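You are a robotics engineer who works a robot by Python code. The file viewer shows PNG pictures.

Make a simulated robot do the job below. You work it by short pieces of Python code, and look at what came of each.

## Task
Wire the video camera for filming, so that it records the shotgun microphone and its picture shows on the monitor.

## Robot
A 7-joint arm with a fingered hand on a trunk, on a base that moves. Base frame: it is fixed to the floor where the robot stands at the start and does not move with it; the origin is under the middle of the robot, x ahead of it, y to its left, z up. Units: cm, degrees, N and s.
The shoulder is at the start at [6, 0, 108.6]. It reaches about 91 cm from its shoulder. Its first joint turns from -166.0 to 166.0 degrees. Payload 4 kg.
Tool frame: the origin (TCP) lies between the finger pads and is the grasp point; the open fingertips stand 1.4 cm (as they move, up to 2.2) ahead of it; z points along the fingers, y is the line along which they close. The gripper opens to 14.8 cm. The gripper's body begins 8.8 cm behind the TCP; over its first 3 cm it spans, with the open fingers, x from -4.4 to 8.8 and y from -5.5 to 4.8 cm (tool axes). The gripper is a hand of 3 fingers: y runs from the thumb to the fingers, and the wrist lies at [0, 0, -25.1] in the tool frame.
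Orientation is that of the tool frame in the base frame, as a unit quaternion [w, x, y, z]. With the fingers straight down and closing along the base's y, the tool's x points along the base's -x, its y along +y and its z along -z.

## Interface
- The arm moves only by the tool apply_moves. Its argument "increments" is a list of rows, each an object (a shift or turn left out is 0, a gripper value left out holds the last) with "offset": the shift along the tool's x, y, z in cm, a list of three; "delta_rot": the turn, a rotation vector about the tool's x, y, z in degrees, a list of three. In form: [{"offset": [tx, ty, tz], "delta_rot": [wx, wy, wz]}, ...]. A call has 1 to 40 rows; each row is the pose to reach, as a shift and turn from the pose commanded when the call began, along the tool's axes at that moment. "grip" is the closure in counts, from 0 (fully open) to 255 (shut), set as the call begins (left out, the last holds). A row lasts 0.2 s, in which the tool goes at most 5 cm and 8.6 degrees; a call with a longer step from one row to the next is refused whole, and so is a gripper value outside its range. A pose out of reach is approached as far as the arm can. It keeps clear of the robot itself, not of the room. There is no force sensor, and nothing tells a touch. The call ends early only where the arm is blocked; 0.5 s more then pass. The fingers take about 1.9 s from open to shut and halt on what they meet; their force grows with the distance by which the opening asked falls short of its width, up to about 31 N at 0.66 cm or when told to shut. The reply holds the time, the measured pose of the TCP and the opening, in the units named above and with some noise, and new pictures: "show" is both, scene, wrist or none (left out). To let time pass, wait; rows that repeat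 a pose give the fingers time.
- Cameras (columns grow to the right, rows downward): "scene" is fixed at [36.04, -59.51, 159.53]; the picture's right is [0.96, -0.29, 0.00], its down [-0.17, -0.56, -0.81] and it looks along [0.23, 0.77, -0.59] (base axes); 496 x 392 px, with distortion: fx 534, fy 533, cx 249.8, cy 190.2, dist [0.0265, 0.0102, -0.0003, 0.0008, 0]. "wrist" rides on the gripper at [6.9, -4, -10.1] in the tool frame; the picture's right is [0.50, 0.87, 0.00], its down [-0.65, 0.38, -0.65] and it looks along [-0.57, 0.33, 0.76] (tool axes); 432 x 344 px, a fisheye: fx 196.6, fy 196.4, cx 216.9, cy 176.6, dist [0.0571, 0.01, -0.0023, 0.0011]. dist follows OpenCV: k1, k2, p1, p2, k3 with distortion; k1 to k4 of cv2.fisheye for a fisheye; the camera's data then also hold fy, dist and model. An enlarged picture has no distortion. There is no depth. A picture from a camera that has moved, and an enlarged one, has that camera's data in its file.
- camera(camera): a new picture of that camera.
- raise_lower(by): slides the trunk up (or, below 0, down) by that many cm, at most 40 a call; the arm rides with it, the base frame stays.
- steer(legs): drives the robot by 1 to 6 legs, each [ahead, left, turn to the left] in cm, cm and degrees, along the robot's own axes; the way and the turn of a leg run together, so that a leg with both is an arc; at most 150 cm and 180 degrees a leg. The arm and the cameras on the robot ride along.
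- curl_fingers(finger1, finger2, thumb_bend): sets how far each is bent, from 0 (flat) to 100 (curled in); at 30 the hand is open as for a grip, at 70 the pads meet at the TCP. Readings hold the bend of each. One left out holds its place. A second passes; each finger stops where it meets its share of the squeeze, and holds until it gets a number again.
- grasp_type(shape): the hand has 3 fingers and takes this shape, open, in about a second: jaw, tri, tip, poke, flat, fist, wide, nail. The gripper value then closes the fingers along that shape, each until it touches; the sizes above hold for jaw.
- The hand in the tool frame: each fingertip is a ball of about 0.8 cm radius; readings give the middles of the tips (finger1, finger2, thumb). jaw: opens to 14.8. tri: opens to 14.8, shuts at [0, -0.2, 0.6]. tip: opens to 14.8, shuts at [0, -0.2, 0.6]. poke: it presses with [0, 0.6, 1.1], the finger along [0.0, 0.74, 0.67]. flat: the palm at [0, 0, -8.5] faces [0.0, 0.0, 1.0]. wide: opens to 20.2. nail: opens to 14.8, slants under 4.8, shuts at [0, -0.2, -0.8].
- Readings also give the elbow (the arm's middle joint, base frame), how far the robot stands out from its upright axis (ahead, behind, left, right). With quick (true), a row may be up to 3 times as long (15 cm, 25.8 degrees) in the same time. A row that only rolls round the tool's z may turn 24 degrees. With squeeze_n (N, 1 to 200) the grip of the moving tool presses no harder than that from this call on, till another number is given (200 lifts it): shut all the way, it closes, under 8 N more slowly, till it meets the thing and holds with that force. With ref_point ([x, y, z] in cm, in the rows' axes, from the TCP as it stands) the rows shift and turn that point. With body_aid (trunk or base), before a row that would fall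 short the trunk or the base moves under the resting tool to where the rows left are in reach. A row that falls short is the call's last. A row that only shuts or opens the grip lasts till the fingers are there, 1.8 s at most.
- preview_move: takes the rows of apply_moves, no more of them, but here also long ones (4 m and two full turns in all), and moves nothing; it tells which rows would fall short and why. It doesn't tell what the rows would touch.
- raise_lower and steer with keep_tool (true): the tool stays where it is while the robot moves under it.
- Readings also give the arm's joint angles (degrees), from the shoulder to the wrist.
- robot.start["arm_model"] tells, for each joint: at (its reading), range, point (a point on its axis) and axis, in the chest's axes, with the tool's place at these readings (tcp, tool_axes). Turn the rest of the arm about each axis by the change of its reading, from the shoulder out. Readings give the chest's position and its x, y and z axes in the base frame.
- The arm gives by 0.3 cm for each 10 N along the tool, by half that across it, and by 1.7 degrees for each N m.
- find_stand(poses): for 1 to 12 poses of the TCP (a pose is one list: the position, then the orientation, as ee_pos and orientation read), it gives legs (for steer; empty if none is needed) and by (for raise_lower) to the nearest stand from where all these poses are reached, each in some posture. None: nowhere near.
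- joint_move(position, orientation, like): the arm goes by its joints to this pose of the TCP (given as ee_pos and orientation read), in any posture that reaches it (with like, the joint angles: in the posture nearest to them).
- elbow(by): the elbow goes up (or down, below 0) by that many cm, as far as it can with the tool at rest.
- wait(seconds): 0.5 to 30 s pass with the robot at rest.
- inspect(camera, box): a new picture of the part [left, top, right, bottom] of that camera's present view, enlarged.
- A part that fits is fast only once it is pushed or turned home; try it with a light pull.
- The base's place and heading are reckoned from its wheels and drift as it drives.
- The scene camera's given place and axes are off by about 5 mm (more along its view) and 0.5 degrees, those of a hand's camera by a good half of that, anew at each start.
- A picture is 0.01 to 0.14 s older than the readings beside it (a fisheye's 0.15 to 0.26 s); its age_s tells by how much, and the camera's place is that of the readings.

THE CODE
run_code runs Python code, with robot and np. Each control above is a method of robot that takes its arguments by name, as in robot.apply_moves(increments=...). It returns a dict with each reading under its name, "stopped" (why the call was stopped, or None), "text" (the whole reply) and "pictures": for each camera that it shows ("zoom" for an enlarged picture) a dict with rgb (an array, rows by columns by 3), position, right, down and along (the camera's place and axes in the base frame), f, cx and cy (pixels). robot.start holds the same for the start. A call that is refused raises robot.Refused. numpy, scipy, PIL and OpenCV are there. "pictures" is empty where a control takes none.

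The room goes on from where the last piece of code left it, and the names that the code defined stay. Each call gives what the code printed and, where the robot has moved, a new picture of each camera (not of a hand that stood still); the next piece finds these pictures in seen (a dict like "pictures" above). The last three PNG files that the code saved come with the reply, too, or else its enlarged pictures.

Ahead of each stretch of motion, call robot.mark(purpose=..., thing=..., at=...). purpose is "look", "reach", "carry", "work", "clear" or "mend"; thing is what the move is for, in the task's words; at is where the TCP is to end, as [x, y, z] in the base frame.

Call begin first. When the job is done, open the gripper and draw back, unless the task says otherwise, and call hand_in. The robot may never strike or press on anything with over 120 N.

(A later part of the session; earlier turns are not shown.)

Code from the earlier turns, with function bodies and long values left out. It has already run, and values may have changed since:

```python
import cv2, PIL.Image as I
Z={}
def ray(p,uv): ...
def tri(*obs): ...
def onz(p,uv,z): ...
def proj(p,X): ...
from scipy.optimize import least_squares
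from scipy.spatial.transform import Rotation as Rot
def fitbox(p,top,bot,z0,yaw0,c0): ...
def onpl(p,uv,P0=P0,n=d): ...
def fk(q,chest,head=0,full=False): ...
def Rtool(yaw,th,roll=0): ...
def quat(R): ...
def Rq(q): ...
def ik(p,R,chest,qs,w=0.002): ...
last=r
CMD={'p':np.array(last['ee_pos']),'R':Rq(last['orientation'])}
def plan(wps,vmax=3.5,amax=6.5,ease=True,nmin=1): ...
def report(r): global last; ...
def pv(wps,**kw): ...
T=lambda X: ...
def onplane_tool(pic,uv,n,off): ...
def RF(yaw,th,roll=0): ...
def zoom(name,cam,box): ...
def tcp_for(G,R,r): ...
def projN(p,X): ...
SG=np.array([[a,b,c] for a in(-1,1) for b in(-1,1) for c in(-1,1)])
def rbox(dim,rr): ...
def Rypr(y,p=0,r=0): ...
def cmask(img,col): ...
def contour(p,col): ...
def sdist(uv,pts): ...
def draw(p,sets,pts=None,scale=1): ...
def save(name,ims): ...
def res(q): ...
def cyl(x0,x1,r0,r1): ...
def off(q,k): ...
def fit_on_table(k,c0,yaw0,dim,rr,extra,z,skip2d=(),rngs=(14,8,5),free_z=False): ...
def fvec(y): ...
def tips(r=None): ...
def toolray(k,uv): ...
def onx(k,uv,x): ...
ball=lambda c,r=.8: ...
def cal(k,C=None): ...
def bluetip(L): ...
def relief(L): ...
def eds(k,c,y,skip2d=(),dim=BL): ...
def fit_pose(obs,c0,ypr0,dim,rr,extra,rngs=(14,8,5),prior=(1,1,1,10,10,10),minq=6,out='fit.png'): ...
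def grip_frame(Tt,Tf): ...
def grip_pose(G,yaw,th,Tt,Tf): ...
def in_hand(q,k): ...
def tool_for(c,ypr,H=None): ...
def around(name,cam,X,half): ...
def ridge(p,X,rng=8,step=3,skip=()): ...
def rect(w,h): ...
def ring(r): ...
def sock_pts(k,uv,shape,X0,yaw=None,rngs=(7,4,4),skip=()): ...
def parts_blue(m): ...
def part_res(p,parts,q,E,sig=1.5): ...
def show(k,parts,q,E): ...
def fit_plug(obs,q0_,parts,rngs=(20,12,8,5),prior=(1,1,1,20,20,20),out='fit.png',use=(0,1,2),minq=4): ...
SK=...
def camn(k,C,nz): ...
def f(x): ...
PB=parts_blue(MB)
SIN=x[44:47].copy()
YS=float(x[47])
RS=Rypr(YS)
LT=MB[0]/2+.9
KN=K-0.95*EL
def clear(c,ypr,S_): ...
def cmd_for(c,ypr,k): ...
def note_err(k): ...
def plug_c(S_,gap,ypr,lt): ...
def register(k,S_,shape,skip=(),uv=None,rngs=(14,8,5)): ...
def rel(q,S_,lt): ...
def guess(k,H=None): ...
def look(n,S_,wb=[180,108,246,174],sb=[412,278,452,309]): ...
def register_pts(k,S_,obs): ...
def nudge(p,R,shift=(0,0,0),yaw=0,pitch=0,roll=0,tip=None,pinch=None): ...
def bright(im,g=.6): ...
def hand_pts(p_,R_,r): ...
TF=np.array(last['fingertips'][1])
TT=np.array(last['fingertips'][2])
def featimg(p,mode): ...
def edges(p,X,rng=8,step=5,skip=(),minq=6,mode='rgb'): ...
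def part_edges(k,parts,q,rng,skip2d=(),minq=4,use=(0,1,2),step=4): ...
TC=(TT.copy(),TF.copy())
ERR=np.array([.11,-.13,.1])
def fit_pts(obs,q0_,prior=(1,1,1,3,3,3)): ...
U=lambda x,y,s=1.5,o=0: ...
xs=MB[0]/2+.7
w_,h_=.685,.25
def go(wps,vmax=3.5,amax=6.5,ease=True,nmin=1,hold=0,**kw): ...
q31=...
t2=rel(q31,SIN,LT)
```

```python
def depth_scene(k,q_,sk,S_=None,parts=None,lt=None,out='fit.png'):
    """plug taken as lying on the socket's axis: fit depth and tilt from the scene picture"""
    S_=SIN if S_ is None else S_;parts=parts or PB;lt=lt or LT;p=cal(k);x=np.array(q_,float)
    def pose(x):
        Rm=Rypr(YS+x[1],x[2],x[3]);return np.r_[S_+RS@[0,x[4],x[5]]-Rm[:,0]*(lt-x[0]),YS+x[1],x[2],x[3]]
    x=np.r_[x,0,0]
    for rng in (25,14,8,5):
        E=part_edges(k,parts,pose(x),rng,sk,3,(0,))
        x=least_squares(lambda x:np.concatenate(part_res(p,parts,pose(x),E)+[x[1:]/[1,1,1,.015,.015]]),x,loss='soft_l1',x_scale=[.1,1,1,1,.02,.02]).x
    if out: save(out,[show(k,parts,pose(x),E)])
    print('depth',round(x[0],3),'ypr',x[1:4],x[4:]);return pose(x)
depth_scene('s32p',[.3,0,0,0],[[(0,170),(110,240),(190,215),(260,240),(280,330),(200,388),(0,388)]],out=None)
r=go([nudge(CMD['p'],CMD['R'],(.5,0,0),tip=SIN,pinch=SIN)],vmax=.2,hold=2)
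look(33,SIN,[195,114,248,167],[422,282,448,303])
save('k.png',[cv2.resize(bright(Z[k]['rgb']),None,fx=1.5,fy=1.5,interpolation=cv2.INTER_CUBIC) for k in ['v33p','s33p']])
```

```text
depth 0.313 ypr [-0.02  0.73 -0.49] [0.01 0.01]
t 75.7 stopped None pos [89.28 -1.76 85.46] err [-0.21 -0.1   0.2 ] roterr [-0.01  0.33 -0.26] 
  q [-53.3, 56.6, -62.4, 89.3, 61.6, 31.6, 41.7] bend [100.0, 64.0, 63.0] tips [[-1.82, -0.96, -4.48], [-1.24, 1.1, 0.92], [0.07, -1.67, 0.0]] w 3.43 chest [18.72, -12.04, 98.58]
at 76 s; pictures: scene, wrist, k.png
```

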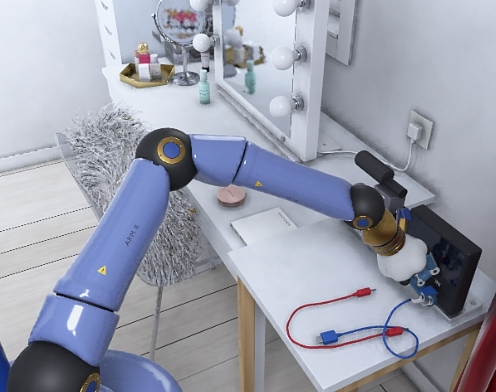

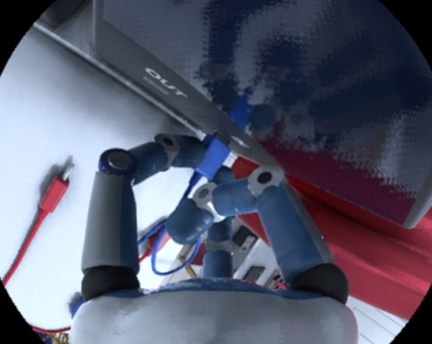

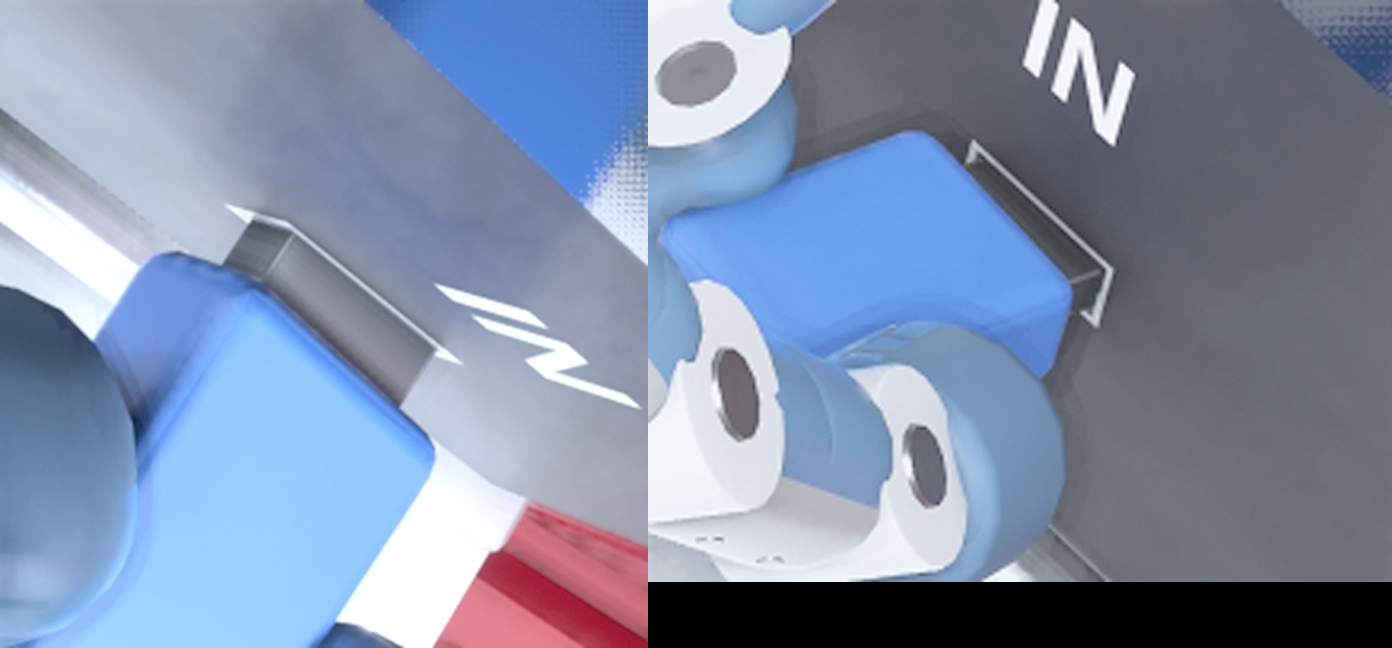

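```python
q33=depth_scene('s33p',[.45,-2,0,0],[[(0,170),(110,240),(190,210),(265,235),(285,330),(200,388),(0,388)]])
CUBE=np.array([7.41,-4.3,-10.8])+0.82*SG@np.array([[.5,.866,0],[-.65,.38,-.65],[-.57,.33,.76]])
def gaps(p_=None,R_=None,S_=None):
    S_=SIN if S_ is None else S_
    if p_ is None: p_=np.array(last['ee_pos']);R_=Rq(last['orientation'])
    c=(p_+CUBE@R_.T-S_)@RS;k=RS.T@(p_+R_@KN-S_);print('camera gap',round(-c[:,0].max(),2),c.mean(0),'knuckle gap',round(-k[0]-1,2),k)
gaps();print((tips()-q33[:3])@Rypr(*q33[3:]))
zoom('s33w','scene',[385,195,460,315]);save('k.png',[cv2.resize(Z['s33w']['rgb'],None,fx=1.7,fy=1.7,interpolation=cv2.INTER_CUBIC)])
```

```text
depth 0.474 ypr [-2.52  0.34  0.13] [0.01 0.01]
camera gap 1.17 [-2.3   8.74 11.99] knuckle gap 0.84 [-1.84  0.42  6.27]
[[-4.3   1.33  3.59]
 [-0.5  -1.51  0.23]
 [-0.38  1.66  0.65]]
at 76 s; pictures: fit.png, k.png
```

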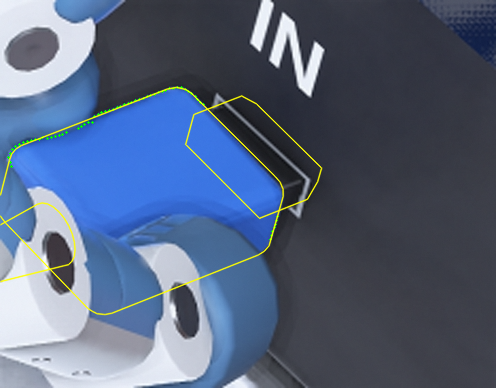

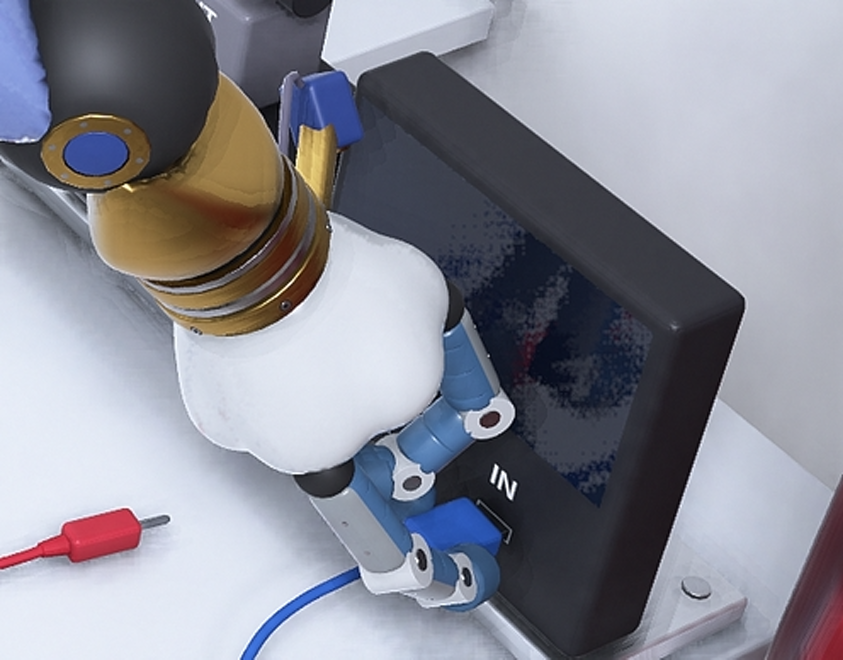

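```python
r=go([nudge(CMD['p'],CMD['R'],(.55,0,-.03),yaw=3,pitch=1,tip=SIN)],vmax=.2,amax=1.2,hold=2)
look(34,SIN,[190,114,248,172],[422,282,448,303])
q34=depth_scene('s34p',[.75,-1,0,0],[[(0,170),(110,230),(210,200),(290,225),(310,330),(200,388),(0,388)]]);gaps();print((tips()-q34[:3])@Rypr(*q34[3:]))
save('k.png',[cv2.resize(bright(Z[k]['rgb']),None,fx=1.5,fy=1.5,interpolation=cv2.INTER_CUBIC) for k in ['v34p','s34p']])
```

```text
t 77.2 stopped None pos [89.64 -1.8  85.52] err [-0.39 -0.14  0.28] roterr [-0.3   0.27  0.06] 
  q [-51.3, 54.5, -59.1, 89.9, 63.4, 29.0, 35.2] bend [100.0, 63.0, 63.0] tips [[-1.82, -0.96, -4.48], [-1.65, 0.96, 0.89], [0.07, -1.67, 0.0]] w 3.42 chest [18.72, -12.04, 98.58]
depth 0.555 ypr [0.42 3.02 0.23] [-0.01 -0.  ]
camera gap 1.48 [-2.64  8.65 12.  ] knuckle gap 0.59 [-1.59  0.35  6.33]
[[-3.9   1.33  3.85]
 [-0.57 -1.49  0.18]
 [-0.07  1.68  0.79]]
at 77 s; pictures: scene, wrist, fit.png, k.png
```

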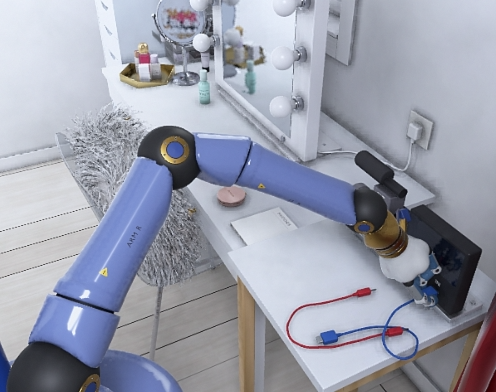

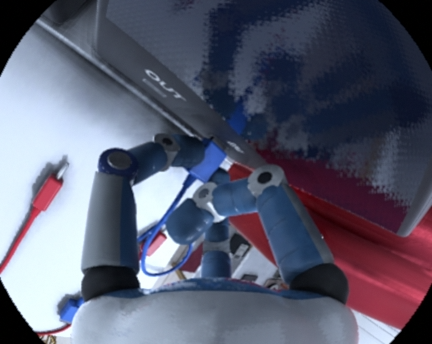

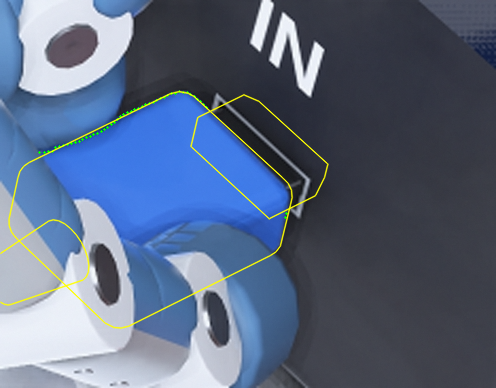

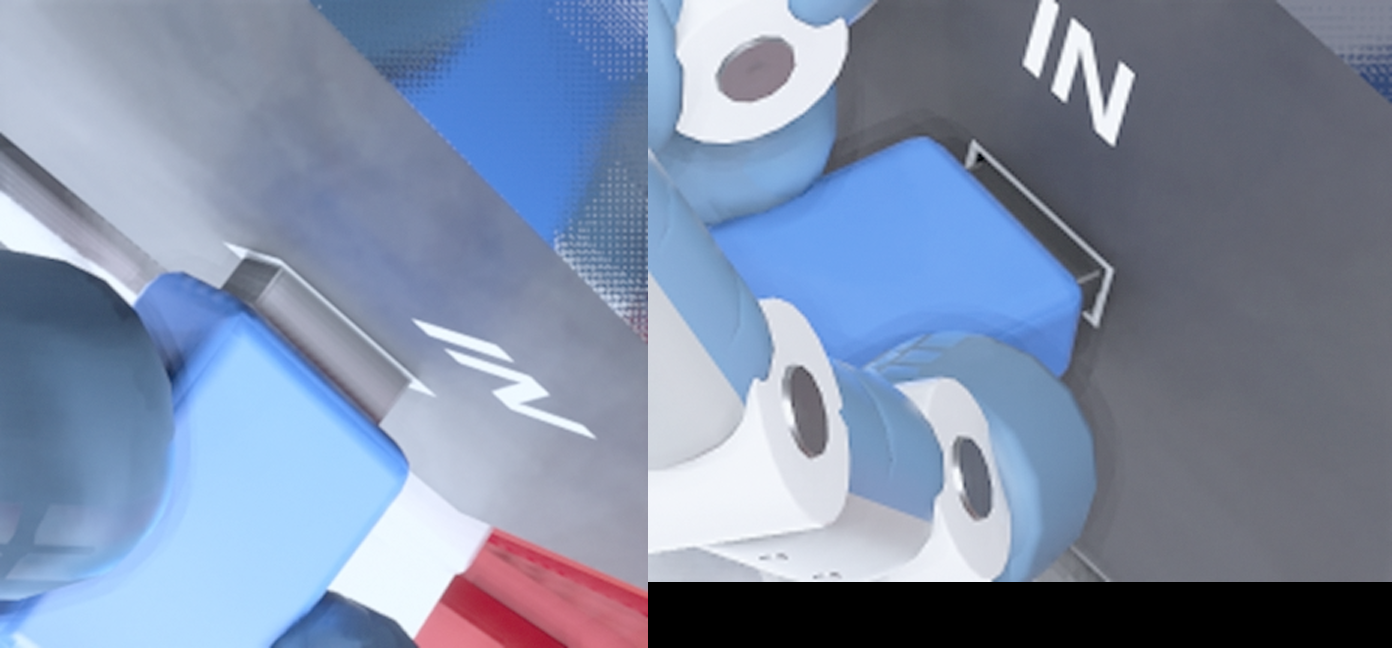

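```python
r=go([nudge(CMD['p'],CMD['R'],(.05,0,.25),tip=SIN)],vmax=.08,hold=2)
look(35,SIN,[190,114,248,172],[422,282,448,303])
q35=depth_scene('s35p',[.65,0,0,0],[[(0,130),(60,160),(120,240),(210,210),(290,225),(310,330),(200,388),(0,388)]]);gaps();print((tips()-q35[:3])@Rypr(*q35[3:]))
save('k.png',[cv2.resize(bright(Z[k]['rgb']),None,fx=1.5,fy=1.5,interpolation=cv2.INTER_CUBIC) for k in ['v35p','s35p']])
```

```text
t 78.9 stopped None pos [89.87 -1.73 85.54] err [-0.21 -0.08  0.05] roterr [-0.3   0.27  0.06] 
  q [-51.3, 54.4, -59.3, 89.7, 63.2, 29.2, 35.4] bend [100.0, 63.0, 63.0] tips [[-1.82, -0.96, -4.48], [-1.65, 0.96, 0.89], [0.07, -1.67, 0.0]] w 3.42 chest [18.74, -12.05, 98.58]
depth 0.641 ypr [-0.13  0.8   0.43] [0. 0.]
camera gap 1.24 [-2.4   8.68 12.02] knuckle gap 0.35 [-1.35  0.38  6.35]
[[-3.9   1.31  3.63]
 [-0.4  -1.5   0.11]
 [ 0.04  1.68  0.72]]
at 79 s; pictures: scene, wrist, fit.png, k.png
```

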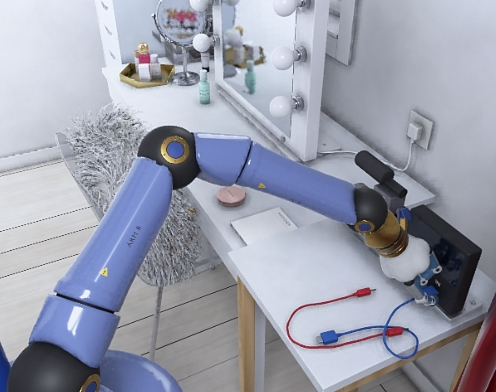

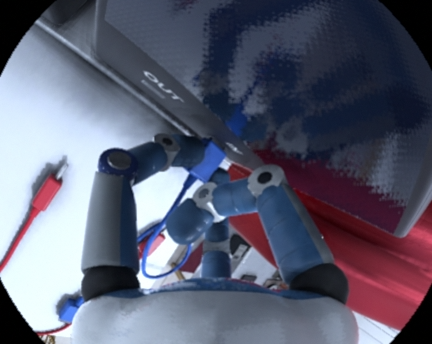

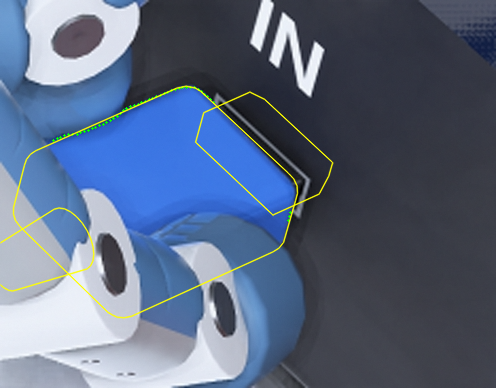

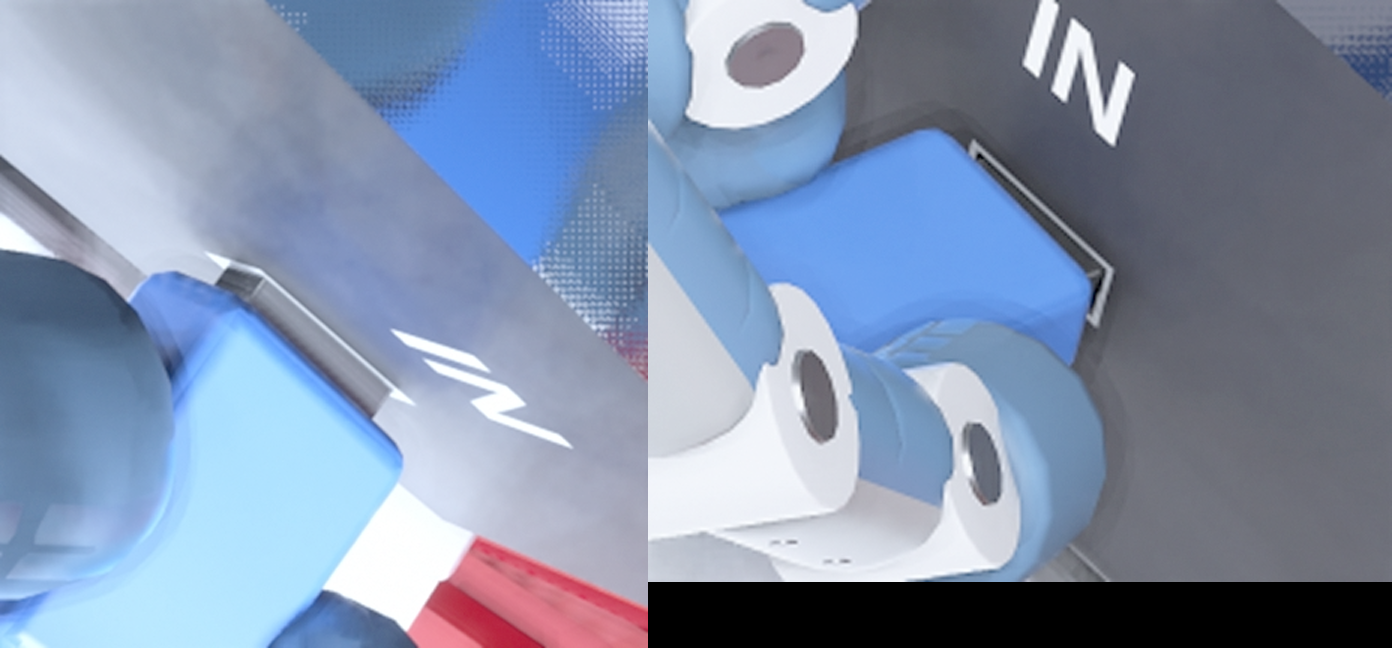

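```python
r=go([nudge(CMD['p'],CMD['R'],(.4,0,.12),pitch=2.5,tip=SIN)],vmax=.12,amax=1,hold=2)
look(36,SIN,[190,114,248,172],[422,282,448,303])
q36=depth_scene('s36p',[.75,0,0,0],[[(0,130),(60,150),(130,235),(220,205),(300,215),(325,330),(200,388),(0,388)]]);gaps();print((tips()-q36[:3])@Rypr(*q36[3:]))
save('k.png',[cv2.resize(bright(Z[k]['rgb']),None,fx=1.5,fy=1.5,interpolation=cv2.INTER_CUBIC) for k in ['v36p','s36p']])
```

```text
t 80.6 stopped None pos [90.02 -1.88 85.8 ] err [-0.41 -0.29  0.17] roterr [ 0.03  0.14 -0.1 ] 
  q [-50.9, 53.0, -57.1, 91.5, 65.9, 24.8, 32.3] bend [100.0, 63.0, 63.0] tips [[-1.82, -0.96, -4.48], [-1.6, 0.86, 0.9], [0.07, -1.67, 0.0]] w 3.42 chest [18.73, -12.06, 98.58]
depth 0.906 ypr [-0.52 -0.47 -0.13] [-0.01 -0.01]
camera gap 1.59 [-2.76  8.45 12.27] knuckle gap 0.47 [-1.47  0.18  6.61]
[[-4.23  1.07  3.59]
 [-0.46 -1.55  0.26]
 [-0.1   1.51  0.97]]
at 81 s; pictures: scene, wrist, fit.png, k.png
```

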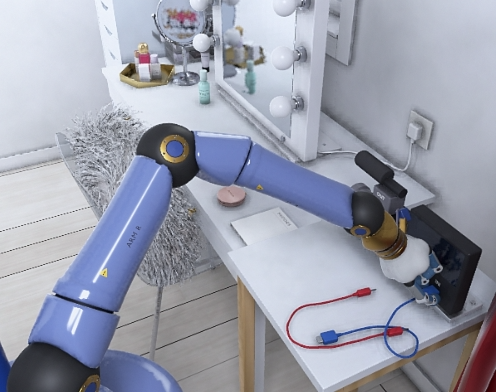

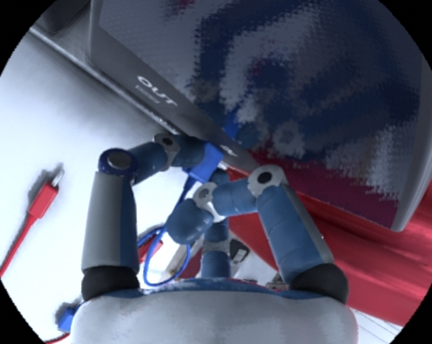

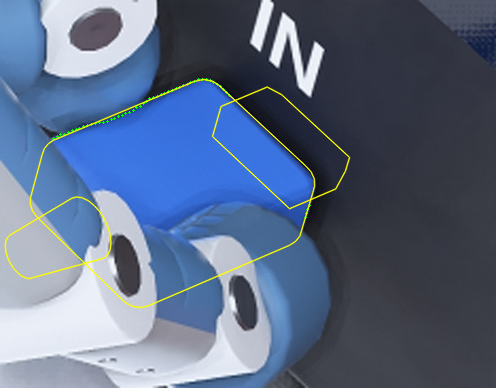

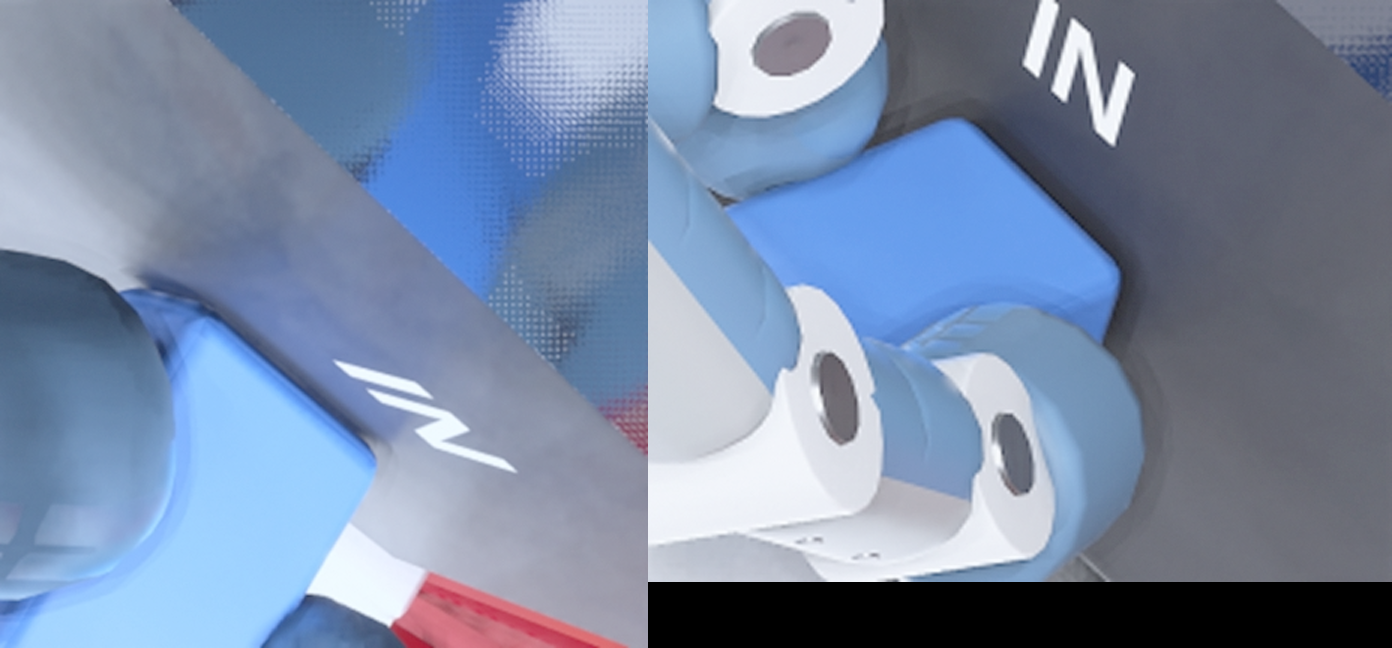

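```python
r=go([nudge(CMD['p'],CMD['R'],(-.85,0.05,-.25),tip=SIN)],vmax=.3,hold=2)
look(37,SIN,[190,114,248,172],[422,282,448,303])
q37=depth_scene('s37p',[.85,0,0,0],[[(0,130),(60,150),(130,235),(220,195),(300,205),(325,330),(200,388),(0,388)]],out=None);print((tips()-q37[:3])@Rypr(*q37[3:]))
save('k.png',[cv2.resize(bright(Z[k]['rgb']),None,fx=1.5,fy=1.5,interpolation=cv2.INTER_CUBIC) for k in ['v37p','s37p']])
```

```text
t 82.1 stopped None pos [89.71 -1.77 85.51] err [ 0.12 -0.09  0.13] roterr [ 0.09 -0.21 -0.03] 
  q [-50.9, 52.0, -56.0, 93.1, 67.0, 23.0, 30.7] bend [100.0, 63.0, 63.0] tips [[-1.82, -0.96, -4.48], [-1.54, 1.13, 0.93], [0.07, -1.67, 0.0]] w 3.44 chest [18.84, -12.1, 98.55]
depth 0.854 ypr [2.5  4.33 0.19] [-0.01 -0.01]
[[-4.11  1.56  3.75]
 [-0.65 -1.52  0.25]
 [-0.18  1.76  0.81]]
at 82 s; pictures: scene, wrist, k.png
```

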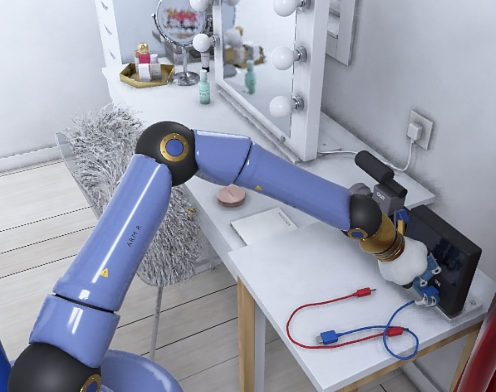

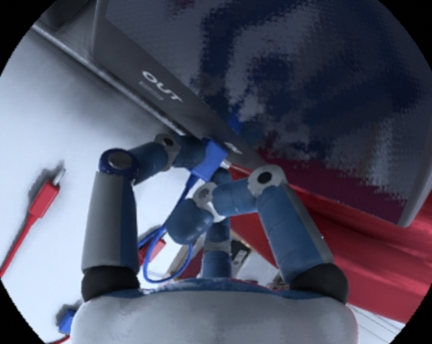

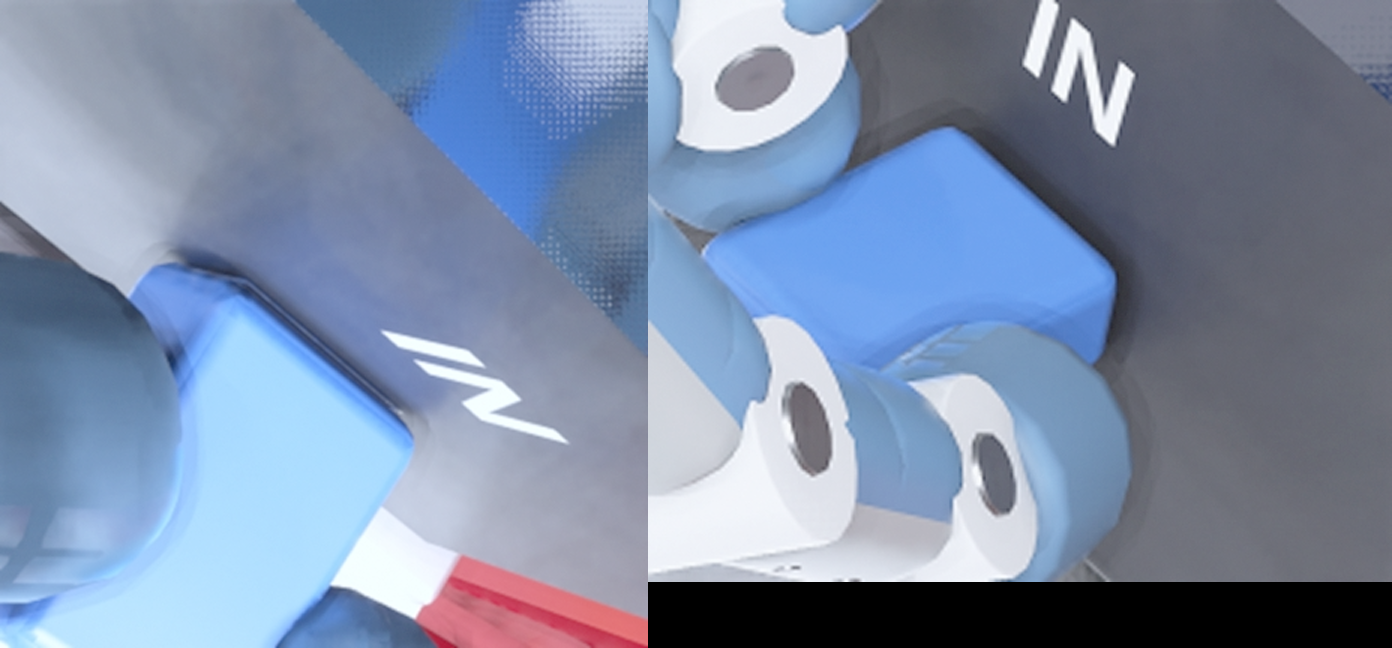

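```python
r=go([nudge(CMD['p'],CMD['R'],(.3,0.08,.2),tip=SIN)],vmax=.2)
robot.mark(purpose='clear',thing='blue plug in the monitor IN socket',at=[86,-2.5,90])
r=robot.curl_fingers(finger2=59,thumb_bend=49);report(r)
look(38,SIN,[180,105,258,183],[418,278,452,305])
q38=depth_scene('s38p',[.87,0,0,0],[[(0,130),(60,150),(130,245),(220,235),(300,245),(325,330),(200,388),(0,388)]],out=None);print((tips()-q38[:3])@Rypr(*q38[3:]));gaps()
save('k.png',[cv2.resize(bright(Z[k]['rgb']),None,fx=1.5,fy=1.5,interpolation=cv2.INTER_CUBIC) for k in ['v38p','s38p']])
```

```text
t 83.1 stopped None pos [89.86 -1.65 85.79] err [-0.01 -0.1   0.21] roterr [ 0.04 -0.   -0.06] 
  q [-51.1, 52.3, -56.6, 92.5, 66.3, 23.8, 31.6] bend [100.0, 63.0, 63.0] tips [[-1.82, -0.96, -4.48], [-1.54, 1.13, 0.93], [0.07, -1.67, 0.0]] w 3.44 chest [18.79, -12.12, 98.55]
t 84.2 stopped None pos [89.9  -1.69 85.66] err [ 0.03 -0.14  0.08] roterr [-0.04 -0.13 -0.08] 
  q [-51.0, 52.4, -56.5, 92.4, 66.4, 23.7, 31.6] bend [100.0, 59.0, 40.0] tips [[-1.82, -0.96, -4.48], [-2.47, 1.4, 0.54], [-0.04, -3.9, 0.04]] w 4.19 chest [18.83, -12.1, 98.55]
depth 0.85 ypr [-0.7  -1.52 -0.51] [-0. -0.]
[[-4.34  1.24  3.33]
 [-1.29 -2.08  0.04]
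 [-0.53  3.72 -0.07]]
camera gap 1.72 [-2.89  8.68 12.11] knuckle gap 0.58 [-1.58  0.4   6.47]
at 84 s; pictures: scene, wrist, k.png
```

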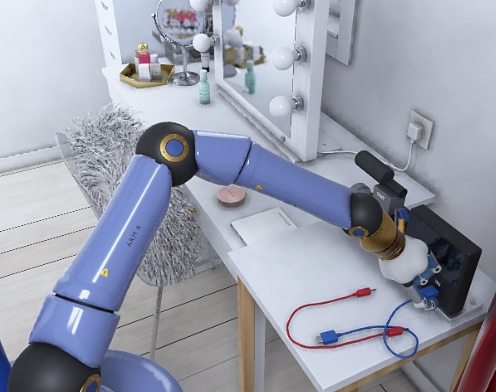

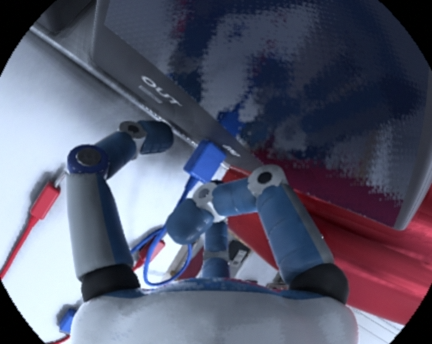

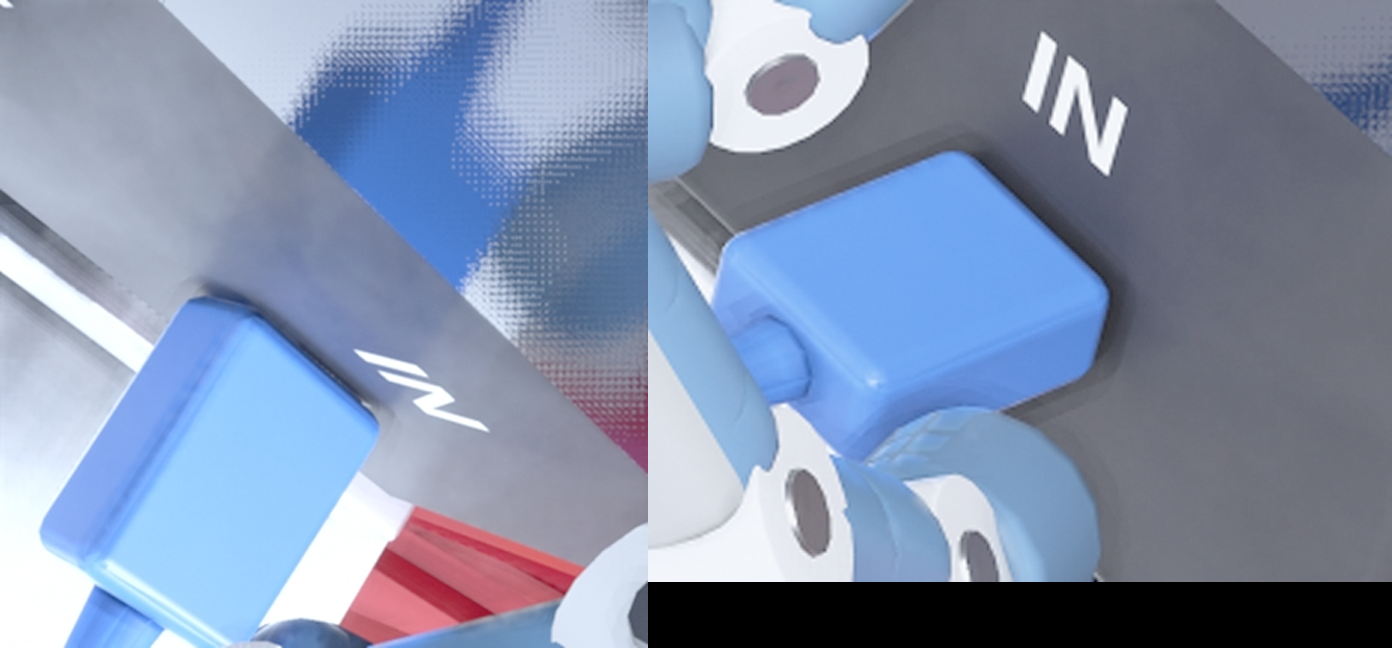

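```python
zoom('s38w','scene',[280,275,440,375]);zoom('s38B','scene',[305,320,355,358])
c0=onz(cal('s38w'),(146,232),80.9);print(c0)
save('k.png',[cv2.resize(Z[k]['rgb'],None,fx=1.5,fy=1.5,interpolation=cv2.INTER_CUBIC) for k in ['s38w','s38B']])
```

```text
[68.42 -3.35 80.9 ]
at 84 s; pictures: k.png
```

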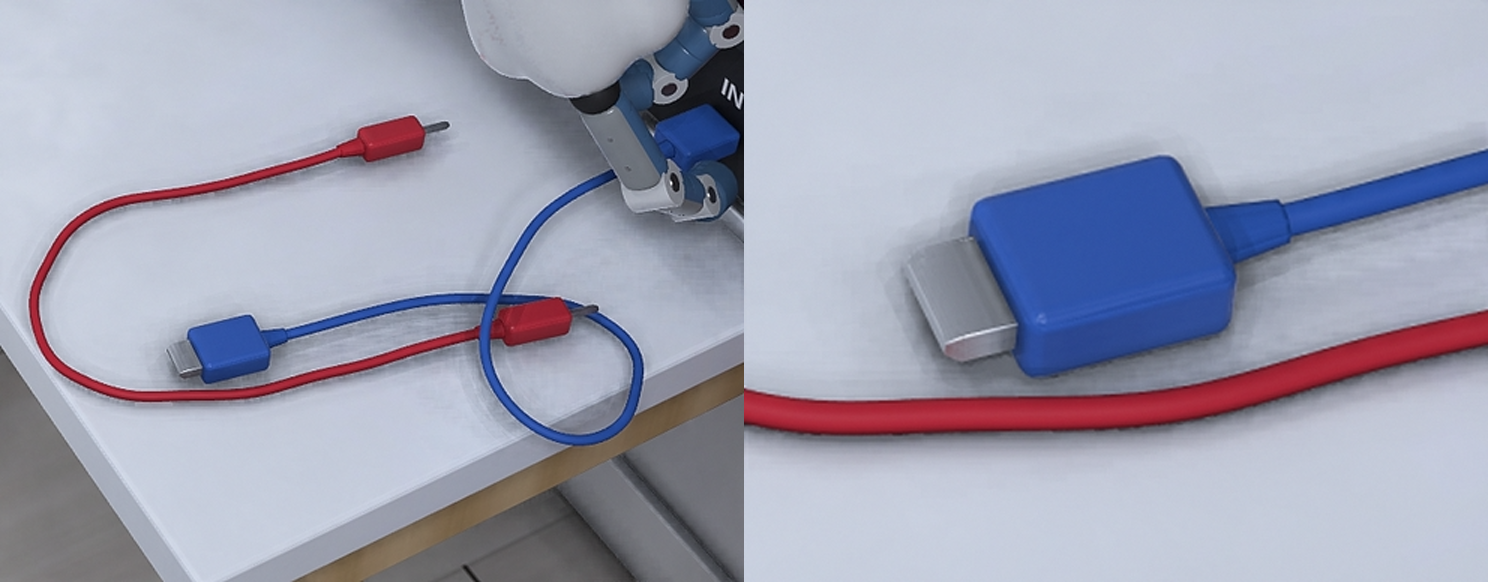

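```python
qB2,Es=fit_plug([('s38B',[])],[68.6,-3.35,80.6,181,0,0],PB,rngs=(30,20,12,8,5),prior=(1,1,.02,20,.3,.3),use=(0,2));print(qB2)
RB=Rypr(qB2[3])
for u in [(900,415),(1100,410),(1200,400),(1300,367),(1450,335)]: print('red',RB.T@(onz(cal('s38B'),U(*u,o=744),80.2)-qB2[:3]))
zoom('v38T','wrist',[60,100,190,230])
def toolray(k,uv):
    o,dd=ray(cal(k),uv);return Z[k]['tR'].T@(o-Z[k]['tp']),Z[k]['tR'].T@dd
Wn={**seen['wrist'],'cam':'wrist','tp':Z['v38T']['tp'],'tR':Z['v38T']['tR']};Z['wn']=Wn
JD=onx('wn',(131,128),.95);JK=onx('wn',(87,158),1.0);print(JD,JK,last['fingertips'])
B_,Gt=grip_frame(TT,TF);c,s=np.cos(np.radians(35)),np.sin(np.radians(35))
for X in (JD-[.95,0,0],JK-[1,0,0]):
    v=B_.T@(X-np.array(last['fingertips'][2]));print('rel. thumb tip f,l,u',v[0]*c+v[2]*s,v[1],v[0]*s-v[2]*c)
```

```text
[ 68.86  -3.26  80.6  178.98   0.04   4.84]
red [ 3.04  1.11 -0.4 ]
red [ 0.7   1.72 -0.4 ]
red [-0.52  1.93 -0.4 ]
red [-1.88  1.82 -0.4 ]
red [-3.83  1.89 -0.4 ]
[ 0.95 -5.75 -1.49] [ 1.   -6.53 -4.85] [[-1.82, -0.96, -4.48], [-2.47, 1.4, 0.54], [-0.04, -3.9, 0.04]]
rel. thumb tip f,l,u -0.9823172912262202 2.0087178593735615 0.8832264651454167
rel. thumb tip f,l,u -2.9527850374480025 3.196642708717083 3.449794540934337
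at 84 s; pictures: fit.png
```

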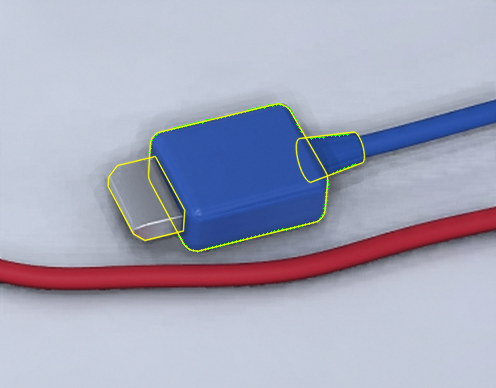

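```python
def fit_flat(obs,q0_,parts,z,rngs=(25,14,8,5),use=(0,2),out='fit.png'):
    x=np.array(q0_,float)[[0,1,3]];P=[cal(k) for k,_ in obs];pose=lambda x:np.array([x[0],x[1],z,x[2],0,0])
    for i,rng in enumerate(rngs):
        Es=[part_edges(k,parts,pose(x),rng,sk,4,use if rng<=12 else (0,)) for k,sk in obs]
        x=least_squares(lambda x:np.concatenate(sum([part_res(p,parts,pose(x),E) for p,E in zip(P,Es)],[])),x,loss='cauchy' if i else 'soft_l1',x_scale=[.1,.1,1]).x
    if out: save(out,[show(k,parts,pose(x),E) for (k,_),E in zip(obs,Es)])
    return pose(x)
qB2=fit_flat([('s38B',[])],qB2,PB,80.6);print(qB2)
G=qB2[:3]-0.7*fvec(qB2[3]);G[2]=80.95
pg,Rg=grip_pose(G,qB2[3]+1.5,35,*TC)
wps=[(CMD['p']+RS@[-1.3,0,3],CMD['R']),grip_pose((83,-3,90),45,35,*TC),grip_pose((76,-2,90),110,33,*TC),grip_pose((71,-3,87.5),160,35,*TC),(pg+[0,0,2.6]-ERR,Rg)]
pv(wps,amax=7.5)
for p_,R_ in wps: print(p_,'wrist',p_+R_@[0,0,-25.1],'cam',p_+R_@[7.4,-4.3,-10.8])
```

```text
[ 68.86  -3.27  80.6  179.09   0.     0.  ]
26 every row is in reach
fingertips at the last pose, as now bent (base frame): [[73.4, -3.0, 86.8], [70.8, 0.1, 82.8], [69.5, -5.5, 83.5]]
[88.59 -1.77 88.58] wrist [ 72.53   0.43 107.75] cam [85.63  6.35 99.32]
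[84.17 -3.81 90.83] wrist [ 71.81 -11.64 111.23] cam [ 78.99   0.78 102.75]
[77.22 -1.26 90.82] wrist [ 78.85 -15.09 111.7 ] cam [ 70.73  -3.62 102.75]
[71.24 -1.6  88.33] wrist [ 83.56  -9.49 108.73] cam [ 69.27  -8.23 100.25]
[69.18 -1.76 84.28] wrist [ 83.49  -4.81 104.68] cam [69.67 -8.66 96.2 ]
at 84 s; pictures: scene, wrist, fit.png
```

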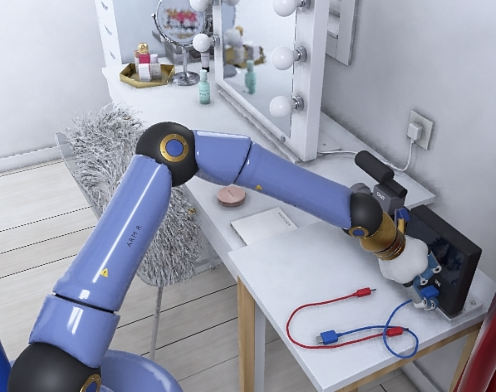

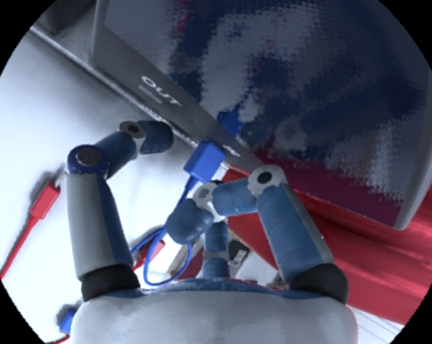

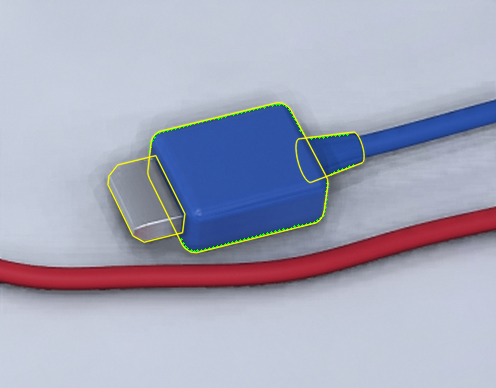

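```python
robot.mark(purpose='reach',thing='blue video cable, second plug',at=[float(v) for v in pg])
r=go(wps,amax=7.5)
r=robot.curl_fingers(finger2=69,thumb_bend=50);report(r)
zoom('v39p','wrist',[150,105,255,210]);zoom('s39w','scene',[280,270,460,380])
print((tips()-qB2[:3])@Rypr(qB2[3]))
```

```text
t 89.8 stopped None pos [69.19 -1.92 84.37] err [ 0.01 -0.16  0.09] roterr [ 0.14 -0.05 -0.15] 
  q [-18.6, 53.7, -22.3, 65.8, 24.8, 99.4, -103.3] bend [100.0, 59.0, 41.0] tips [[-1.82, -0.96, -4.48], [-2.47, 1.4, 0.54], [0.03, -3.69, 0.02]] w 4.07 chest [18.81, -12.11, 98.51]
t 90.7 stopped None pos [69.24 -1.94 84.4 ] err [ 0.06 -0.18  0.12] roterr [-0.05 -0.07 -0.34] 
  q [-18.6, 53.7, -22.3, 65.8, 24.9, 99.4, -103.2] bend [100.0, 69.0, 42.0] tips [[-1.82, -0.96, -4.48], [-0.93, 0.47, 0.59], [0.02, -3.46, 0.04]] w 3.99 chest [18.83, -12.11, 98.51]
[[-4.49 -0.24  6.26]
 [-0.74 -2.04  2.91]
 [-0.66  2.03  3.07]]
at 91 s; pictures: scene, wrist, 226_zoom.png, 227_zoom.png
```

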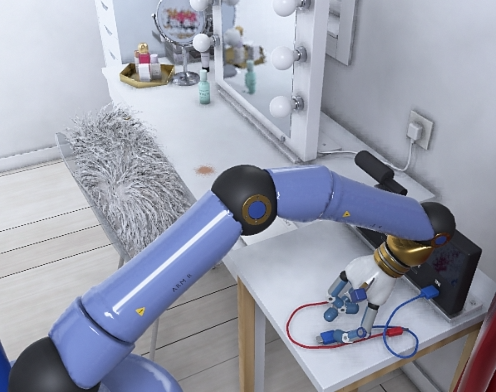

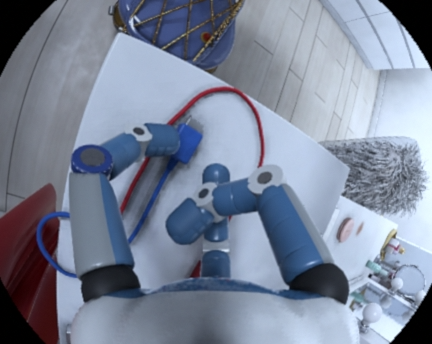

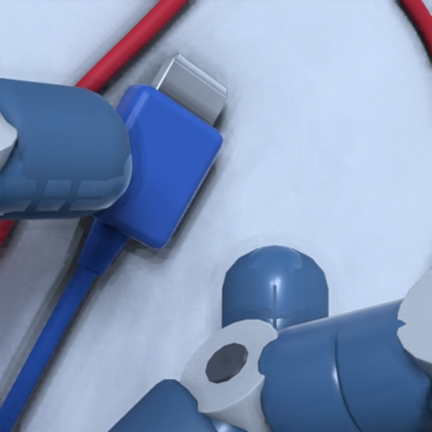

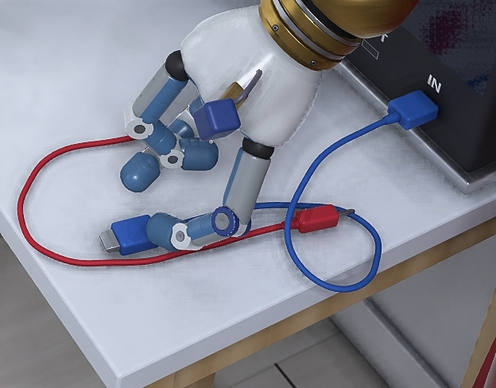

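```python
SK['v39p']=[[(0,70),(105,85),(137,140),(130,200),(95,225),(0,225)]]
q39=fit_flat([('v39p',SK['v39p'])],qB2,PB,80.6,out='fit0.png');print(q39);Rq_=Rypr(q39[3]);tp=(tips()-q39[:3])@Rq_;print(tp)
m=tp[1:].mean(0);dl=np.array([-0.7-m[0],0-m[1],0]);print(dl)
p1=CMD['p']+Rq_@dl
r=go([(p1+[0,0,1.9-m[2]],Rg),(p1+[0,0,.78-m[2]],Rg),(p1+Rq_@[0,-1.1,.74-m[2]],Rg),(p1+Rq_@[0,-1.7,.42-m[2]],Rg)],vmax=.6,hold=2)
zoom('v40p','wrist',[150,105,255,210]);zoom('s40p','scene',[300,305,365,355])
print((tips()-q39[:3])@Rq_)
```

```text
[ 68.75  -3.43  80.6  179.07   0.     0.  ]
[[-4.6  -0.41  6.26]
 [-0.84 -2.21  2.91]
 [-0.76  1.87  3.07]]
[0.1  0.17 0.  ]
t 93.0 stopped None pos [69.24 -0.21 81.81] err [0.14 0.01 0.09] roterr [-0.05 -0.07 -0.34] 
  q [-20.4, 56.2, -22.6, 65.8, 26.7, 97.1, -102.5] bend [100.0, 69.0, 42.0] tips [[-1.82, -0.96, -4.48], [-0.93, 0.47, 0.59], [-0.01, -3.61, 0.11]] w 4.04 chest [18.79, -12.07, 98.41]
[[-4.57 -2.14  3.67]
 [-0.81 -3.94  0.32]
 [-0.73  0.27  0.37]]
at 93 s; pictures: scene, wrist, fit0.png
```

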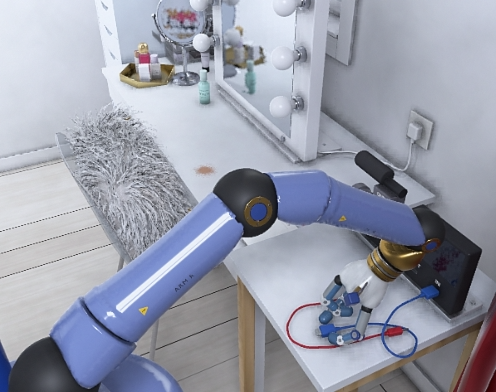

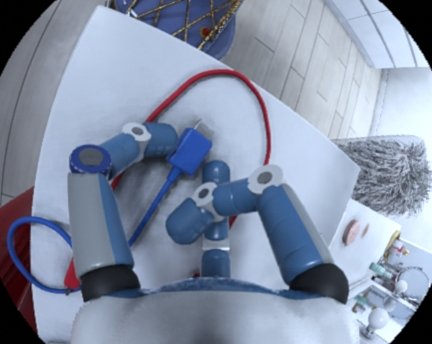

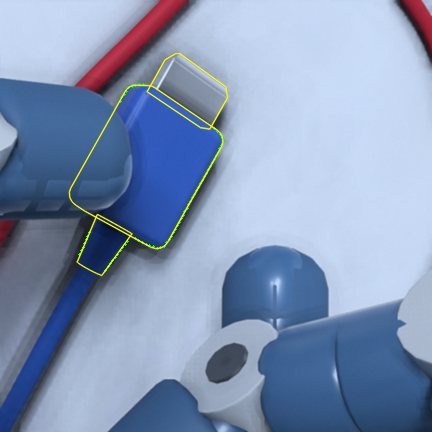

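```python
SK['v40p']=[[(0,60),(90,70),(122,130),(110,195),(70,215),(0,215)]]
q40=fit_flat([('v40p',SK['v40p'])],np.r_[q39[:3]+Rq_@[0,-1.6,0],q39[3]-3,0,0],PB,80.6);print(q40,(tips()-q40[:3])@Rypr(q40[3]))
save('k.png',[cv2.resize(Z[k]['rgb'],None,fx=1.3,fy=1.3,interpolation=cv2.INTER_CUBIC) for k in ['v40p','s40p']])
```

```text
[ 69.19  -1.88  80.6  174.51   0.     0.  ] [[-4.1  -0.91  3.67]
 [-0.21 -2.41  0.32]
 [-0.47  1.79  0.37]]
at 93 s; pictures: fit.png, k.png
```

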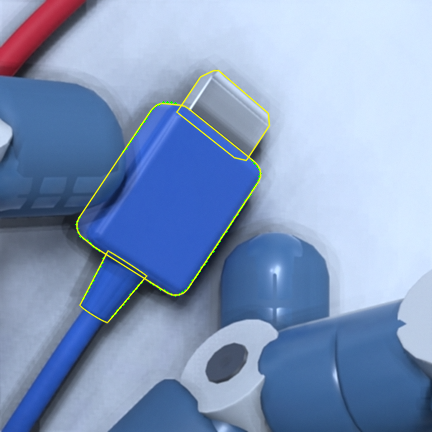

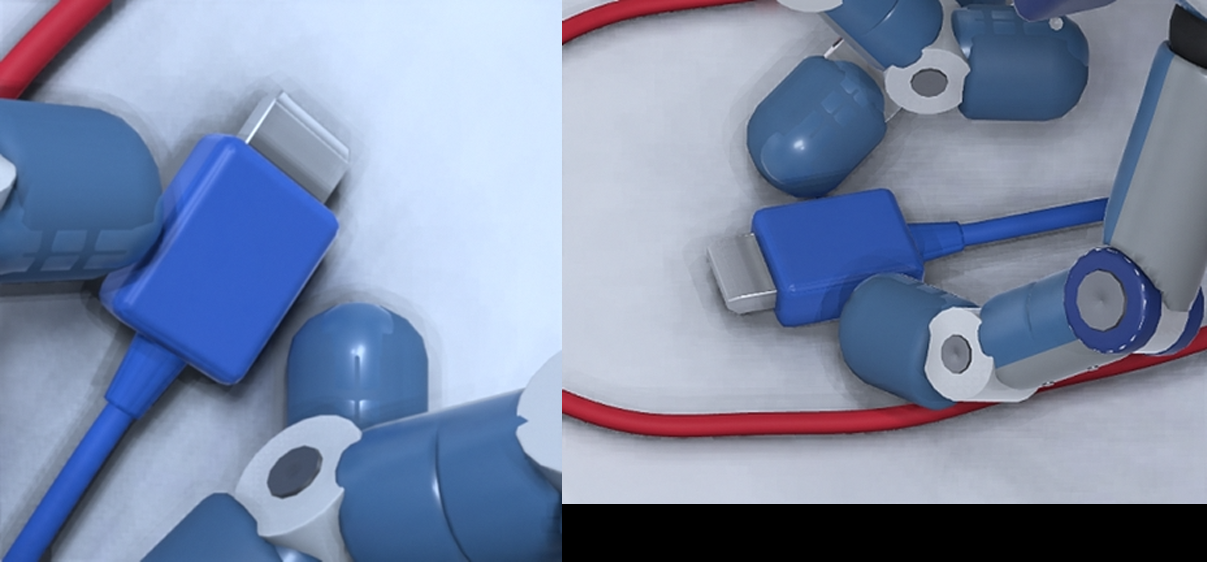

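```python
m=tips()[1:].mean(0);Ry=Rot.from_euler('z',-3.5,degrees=True).as_matrix()
r=go([(m+Ry@(CMD['p']-m)+Rypr(q40[3])@[-.42,.15,0],Ry@CMD['R'])],vmax=.3,amax=2)
print((tips()-q40[:3])@Rypr(q40[3]))
r=robot.curl_fingers(thumb_bend=62.5);report(r)
robot.mark(purpose='carry',thing='blue video cable, second plug, to the camera VIDEO socket',at=[84.5,12.3,86.3])
r=go([(CMD['p']+[0,0,2.5],CMD['R'])],vmax=1.2,hold=1)
zoom('v41p','wrist',[170,115,260,205]);zoom('s41p','scene',[305,295,365,343])
save('k.png',[cv2.resize(Z[k]['rgb'],None,fx=1.3,fy=1.3,interpolation=cv2.INTER_CUBIC) for k in ['v41p','s41p']])
```

```text
t 94.3 stopped None pos [69.54 -0.46 81.84] err [-0.05 -0.07  0.12] roterr [-0.01 -0.01  0.14] 
  q [-19.4, 56.3, -22.8, 65.6, 28.0, 97.1, -100.7] bend [100.0, 69.0, 42.0] tips [[-1.82, -0.96, -4.48], [-0.93, 0.47, 0.59], [-0.01, -3.61, 0.11]] w 4.04 chest [18.8, -12.07, 98.41]
[[-4.38 -0.47  3.69]
 [-0.57 -2.17  0.35]
 [-0.61  2.04  0.4 ]]
t 95.4 stopped None pos [69.56 -0.44 81.82] err [-0.03 -0.05  0.1 ] roterr [-0.01 -0.01  0.14] 
  q [-19.4, 56.3, -22.7, 65.5, 28.0, 97.1, -100.7] bend [100.0, 65.0, 63.0] tips [[-1.82, -0.96, -4.48], [-1.08, 1.22, 0.72], [-0.03, -1.76, 0.09]] w 3.44 chest [18.8, -12.07, 98.41]
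t 96.8 stopped None pos [69.66 -0.5  84.3 ] err [ 0.07 -0.11  0.08] roterr [-0.01 -0.01  0.14] 
  q [-19.2, 54.3, -22.6, 64.6, 27.3, 99.7, -99.7] bend [100.0, 66.0, 62.0] tips [[-1.82, -0.96, -4.48], [-1.09, 1.07, 0.7], [0.01, -1.8, 0.13]] w 3.47 chest [18.79, -12.07, 98.41]
at 97 s; pictures: scene, wrist, k.png
```

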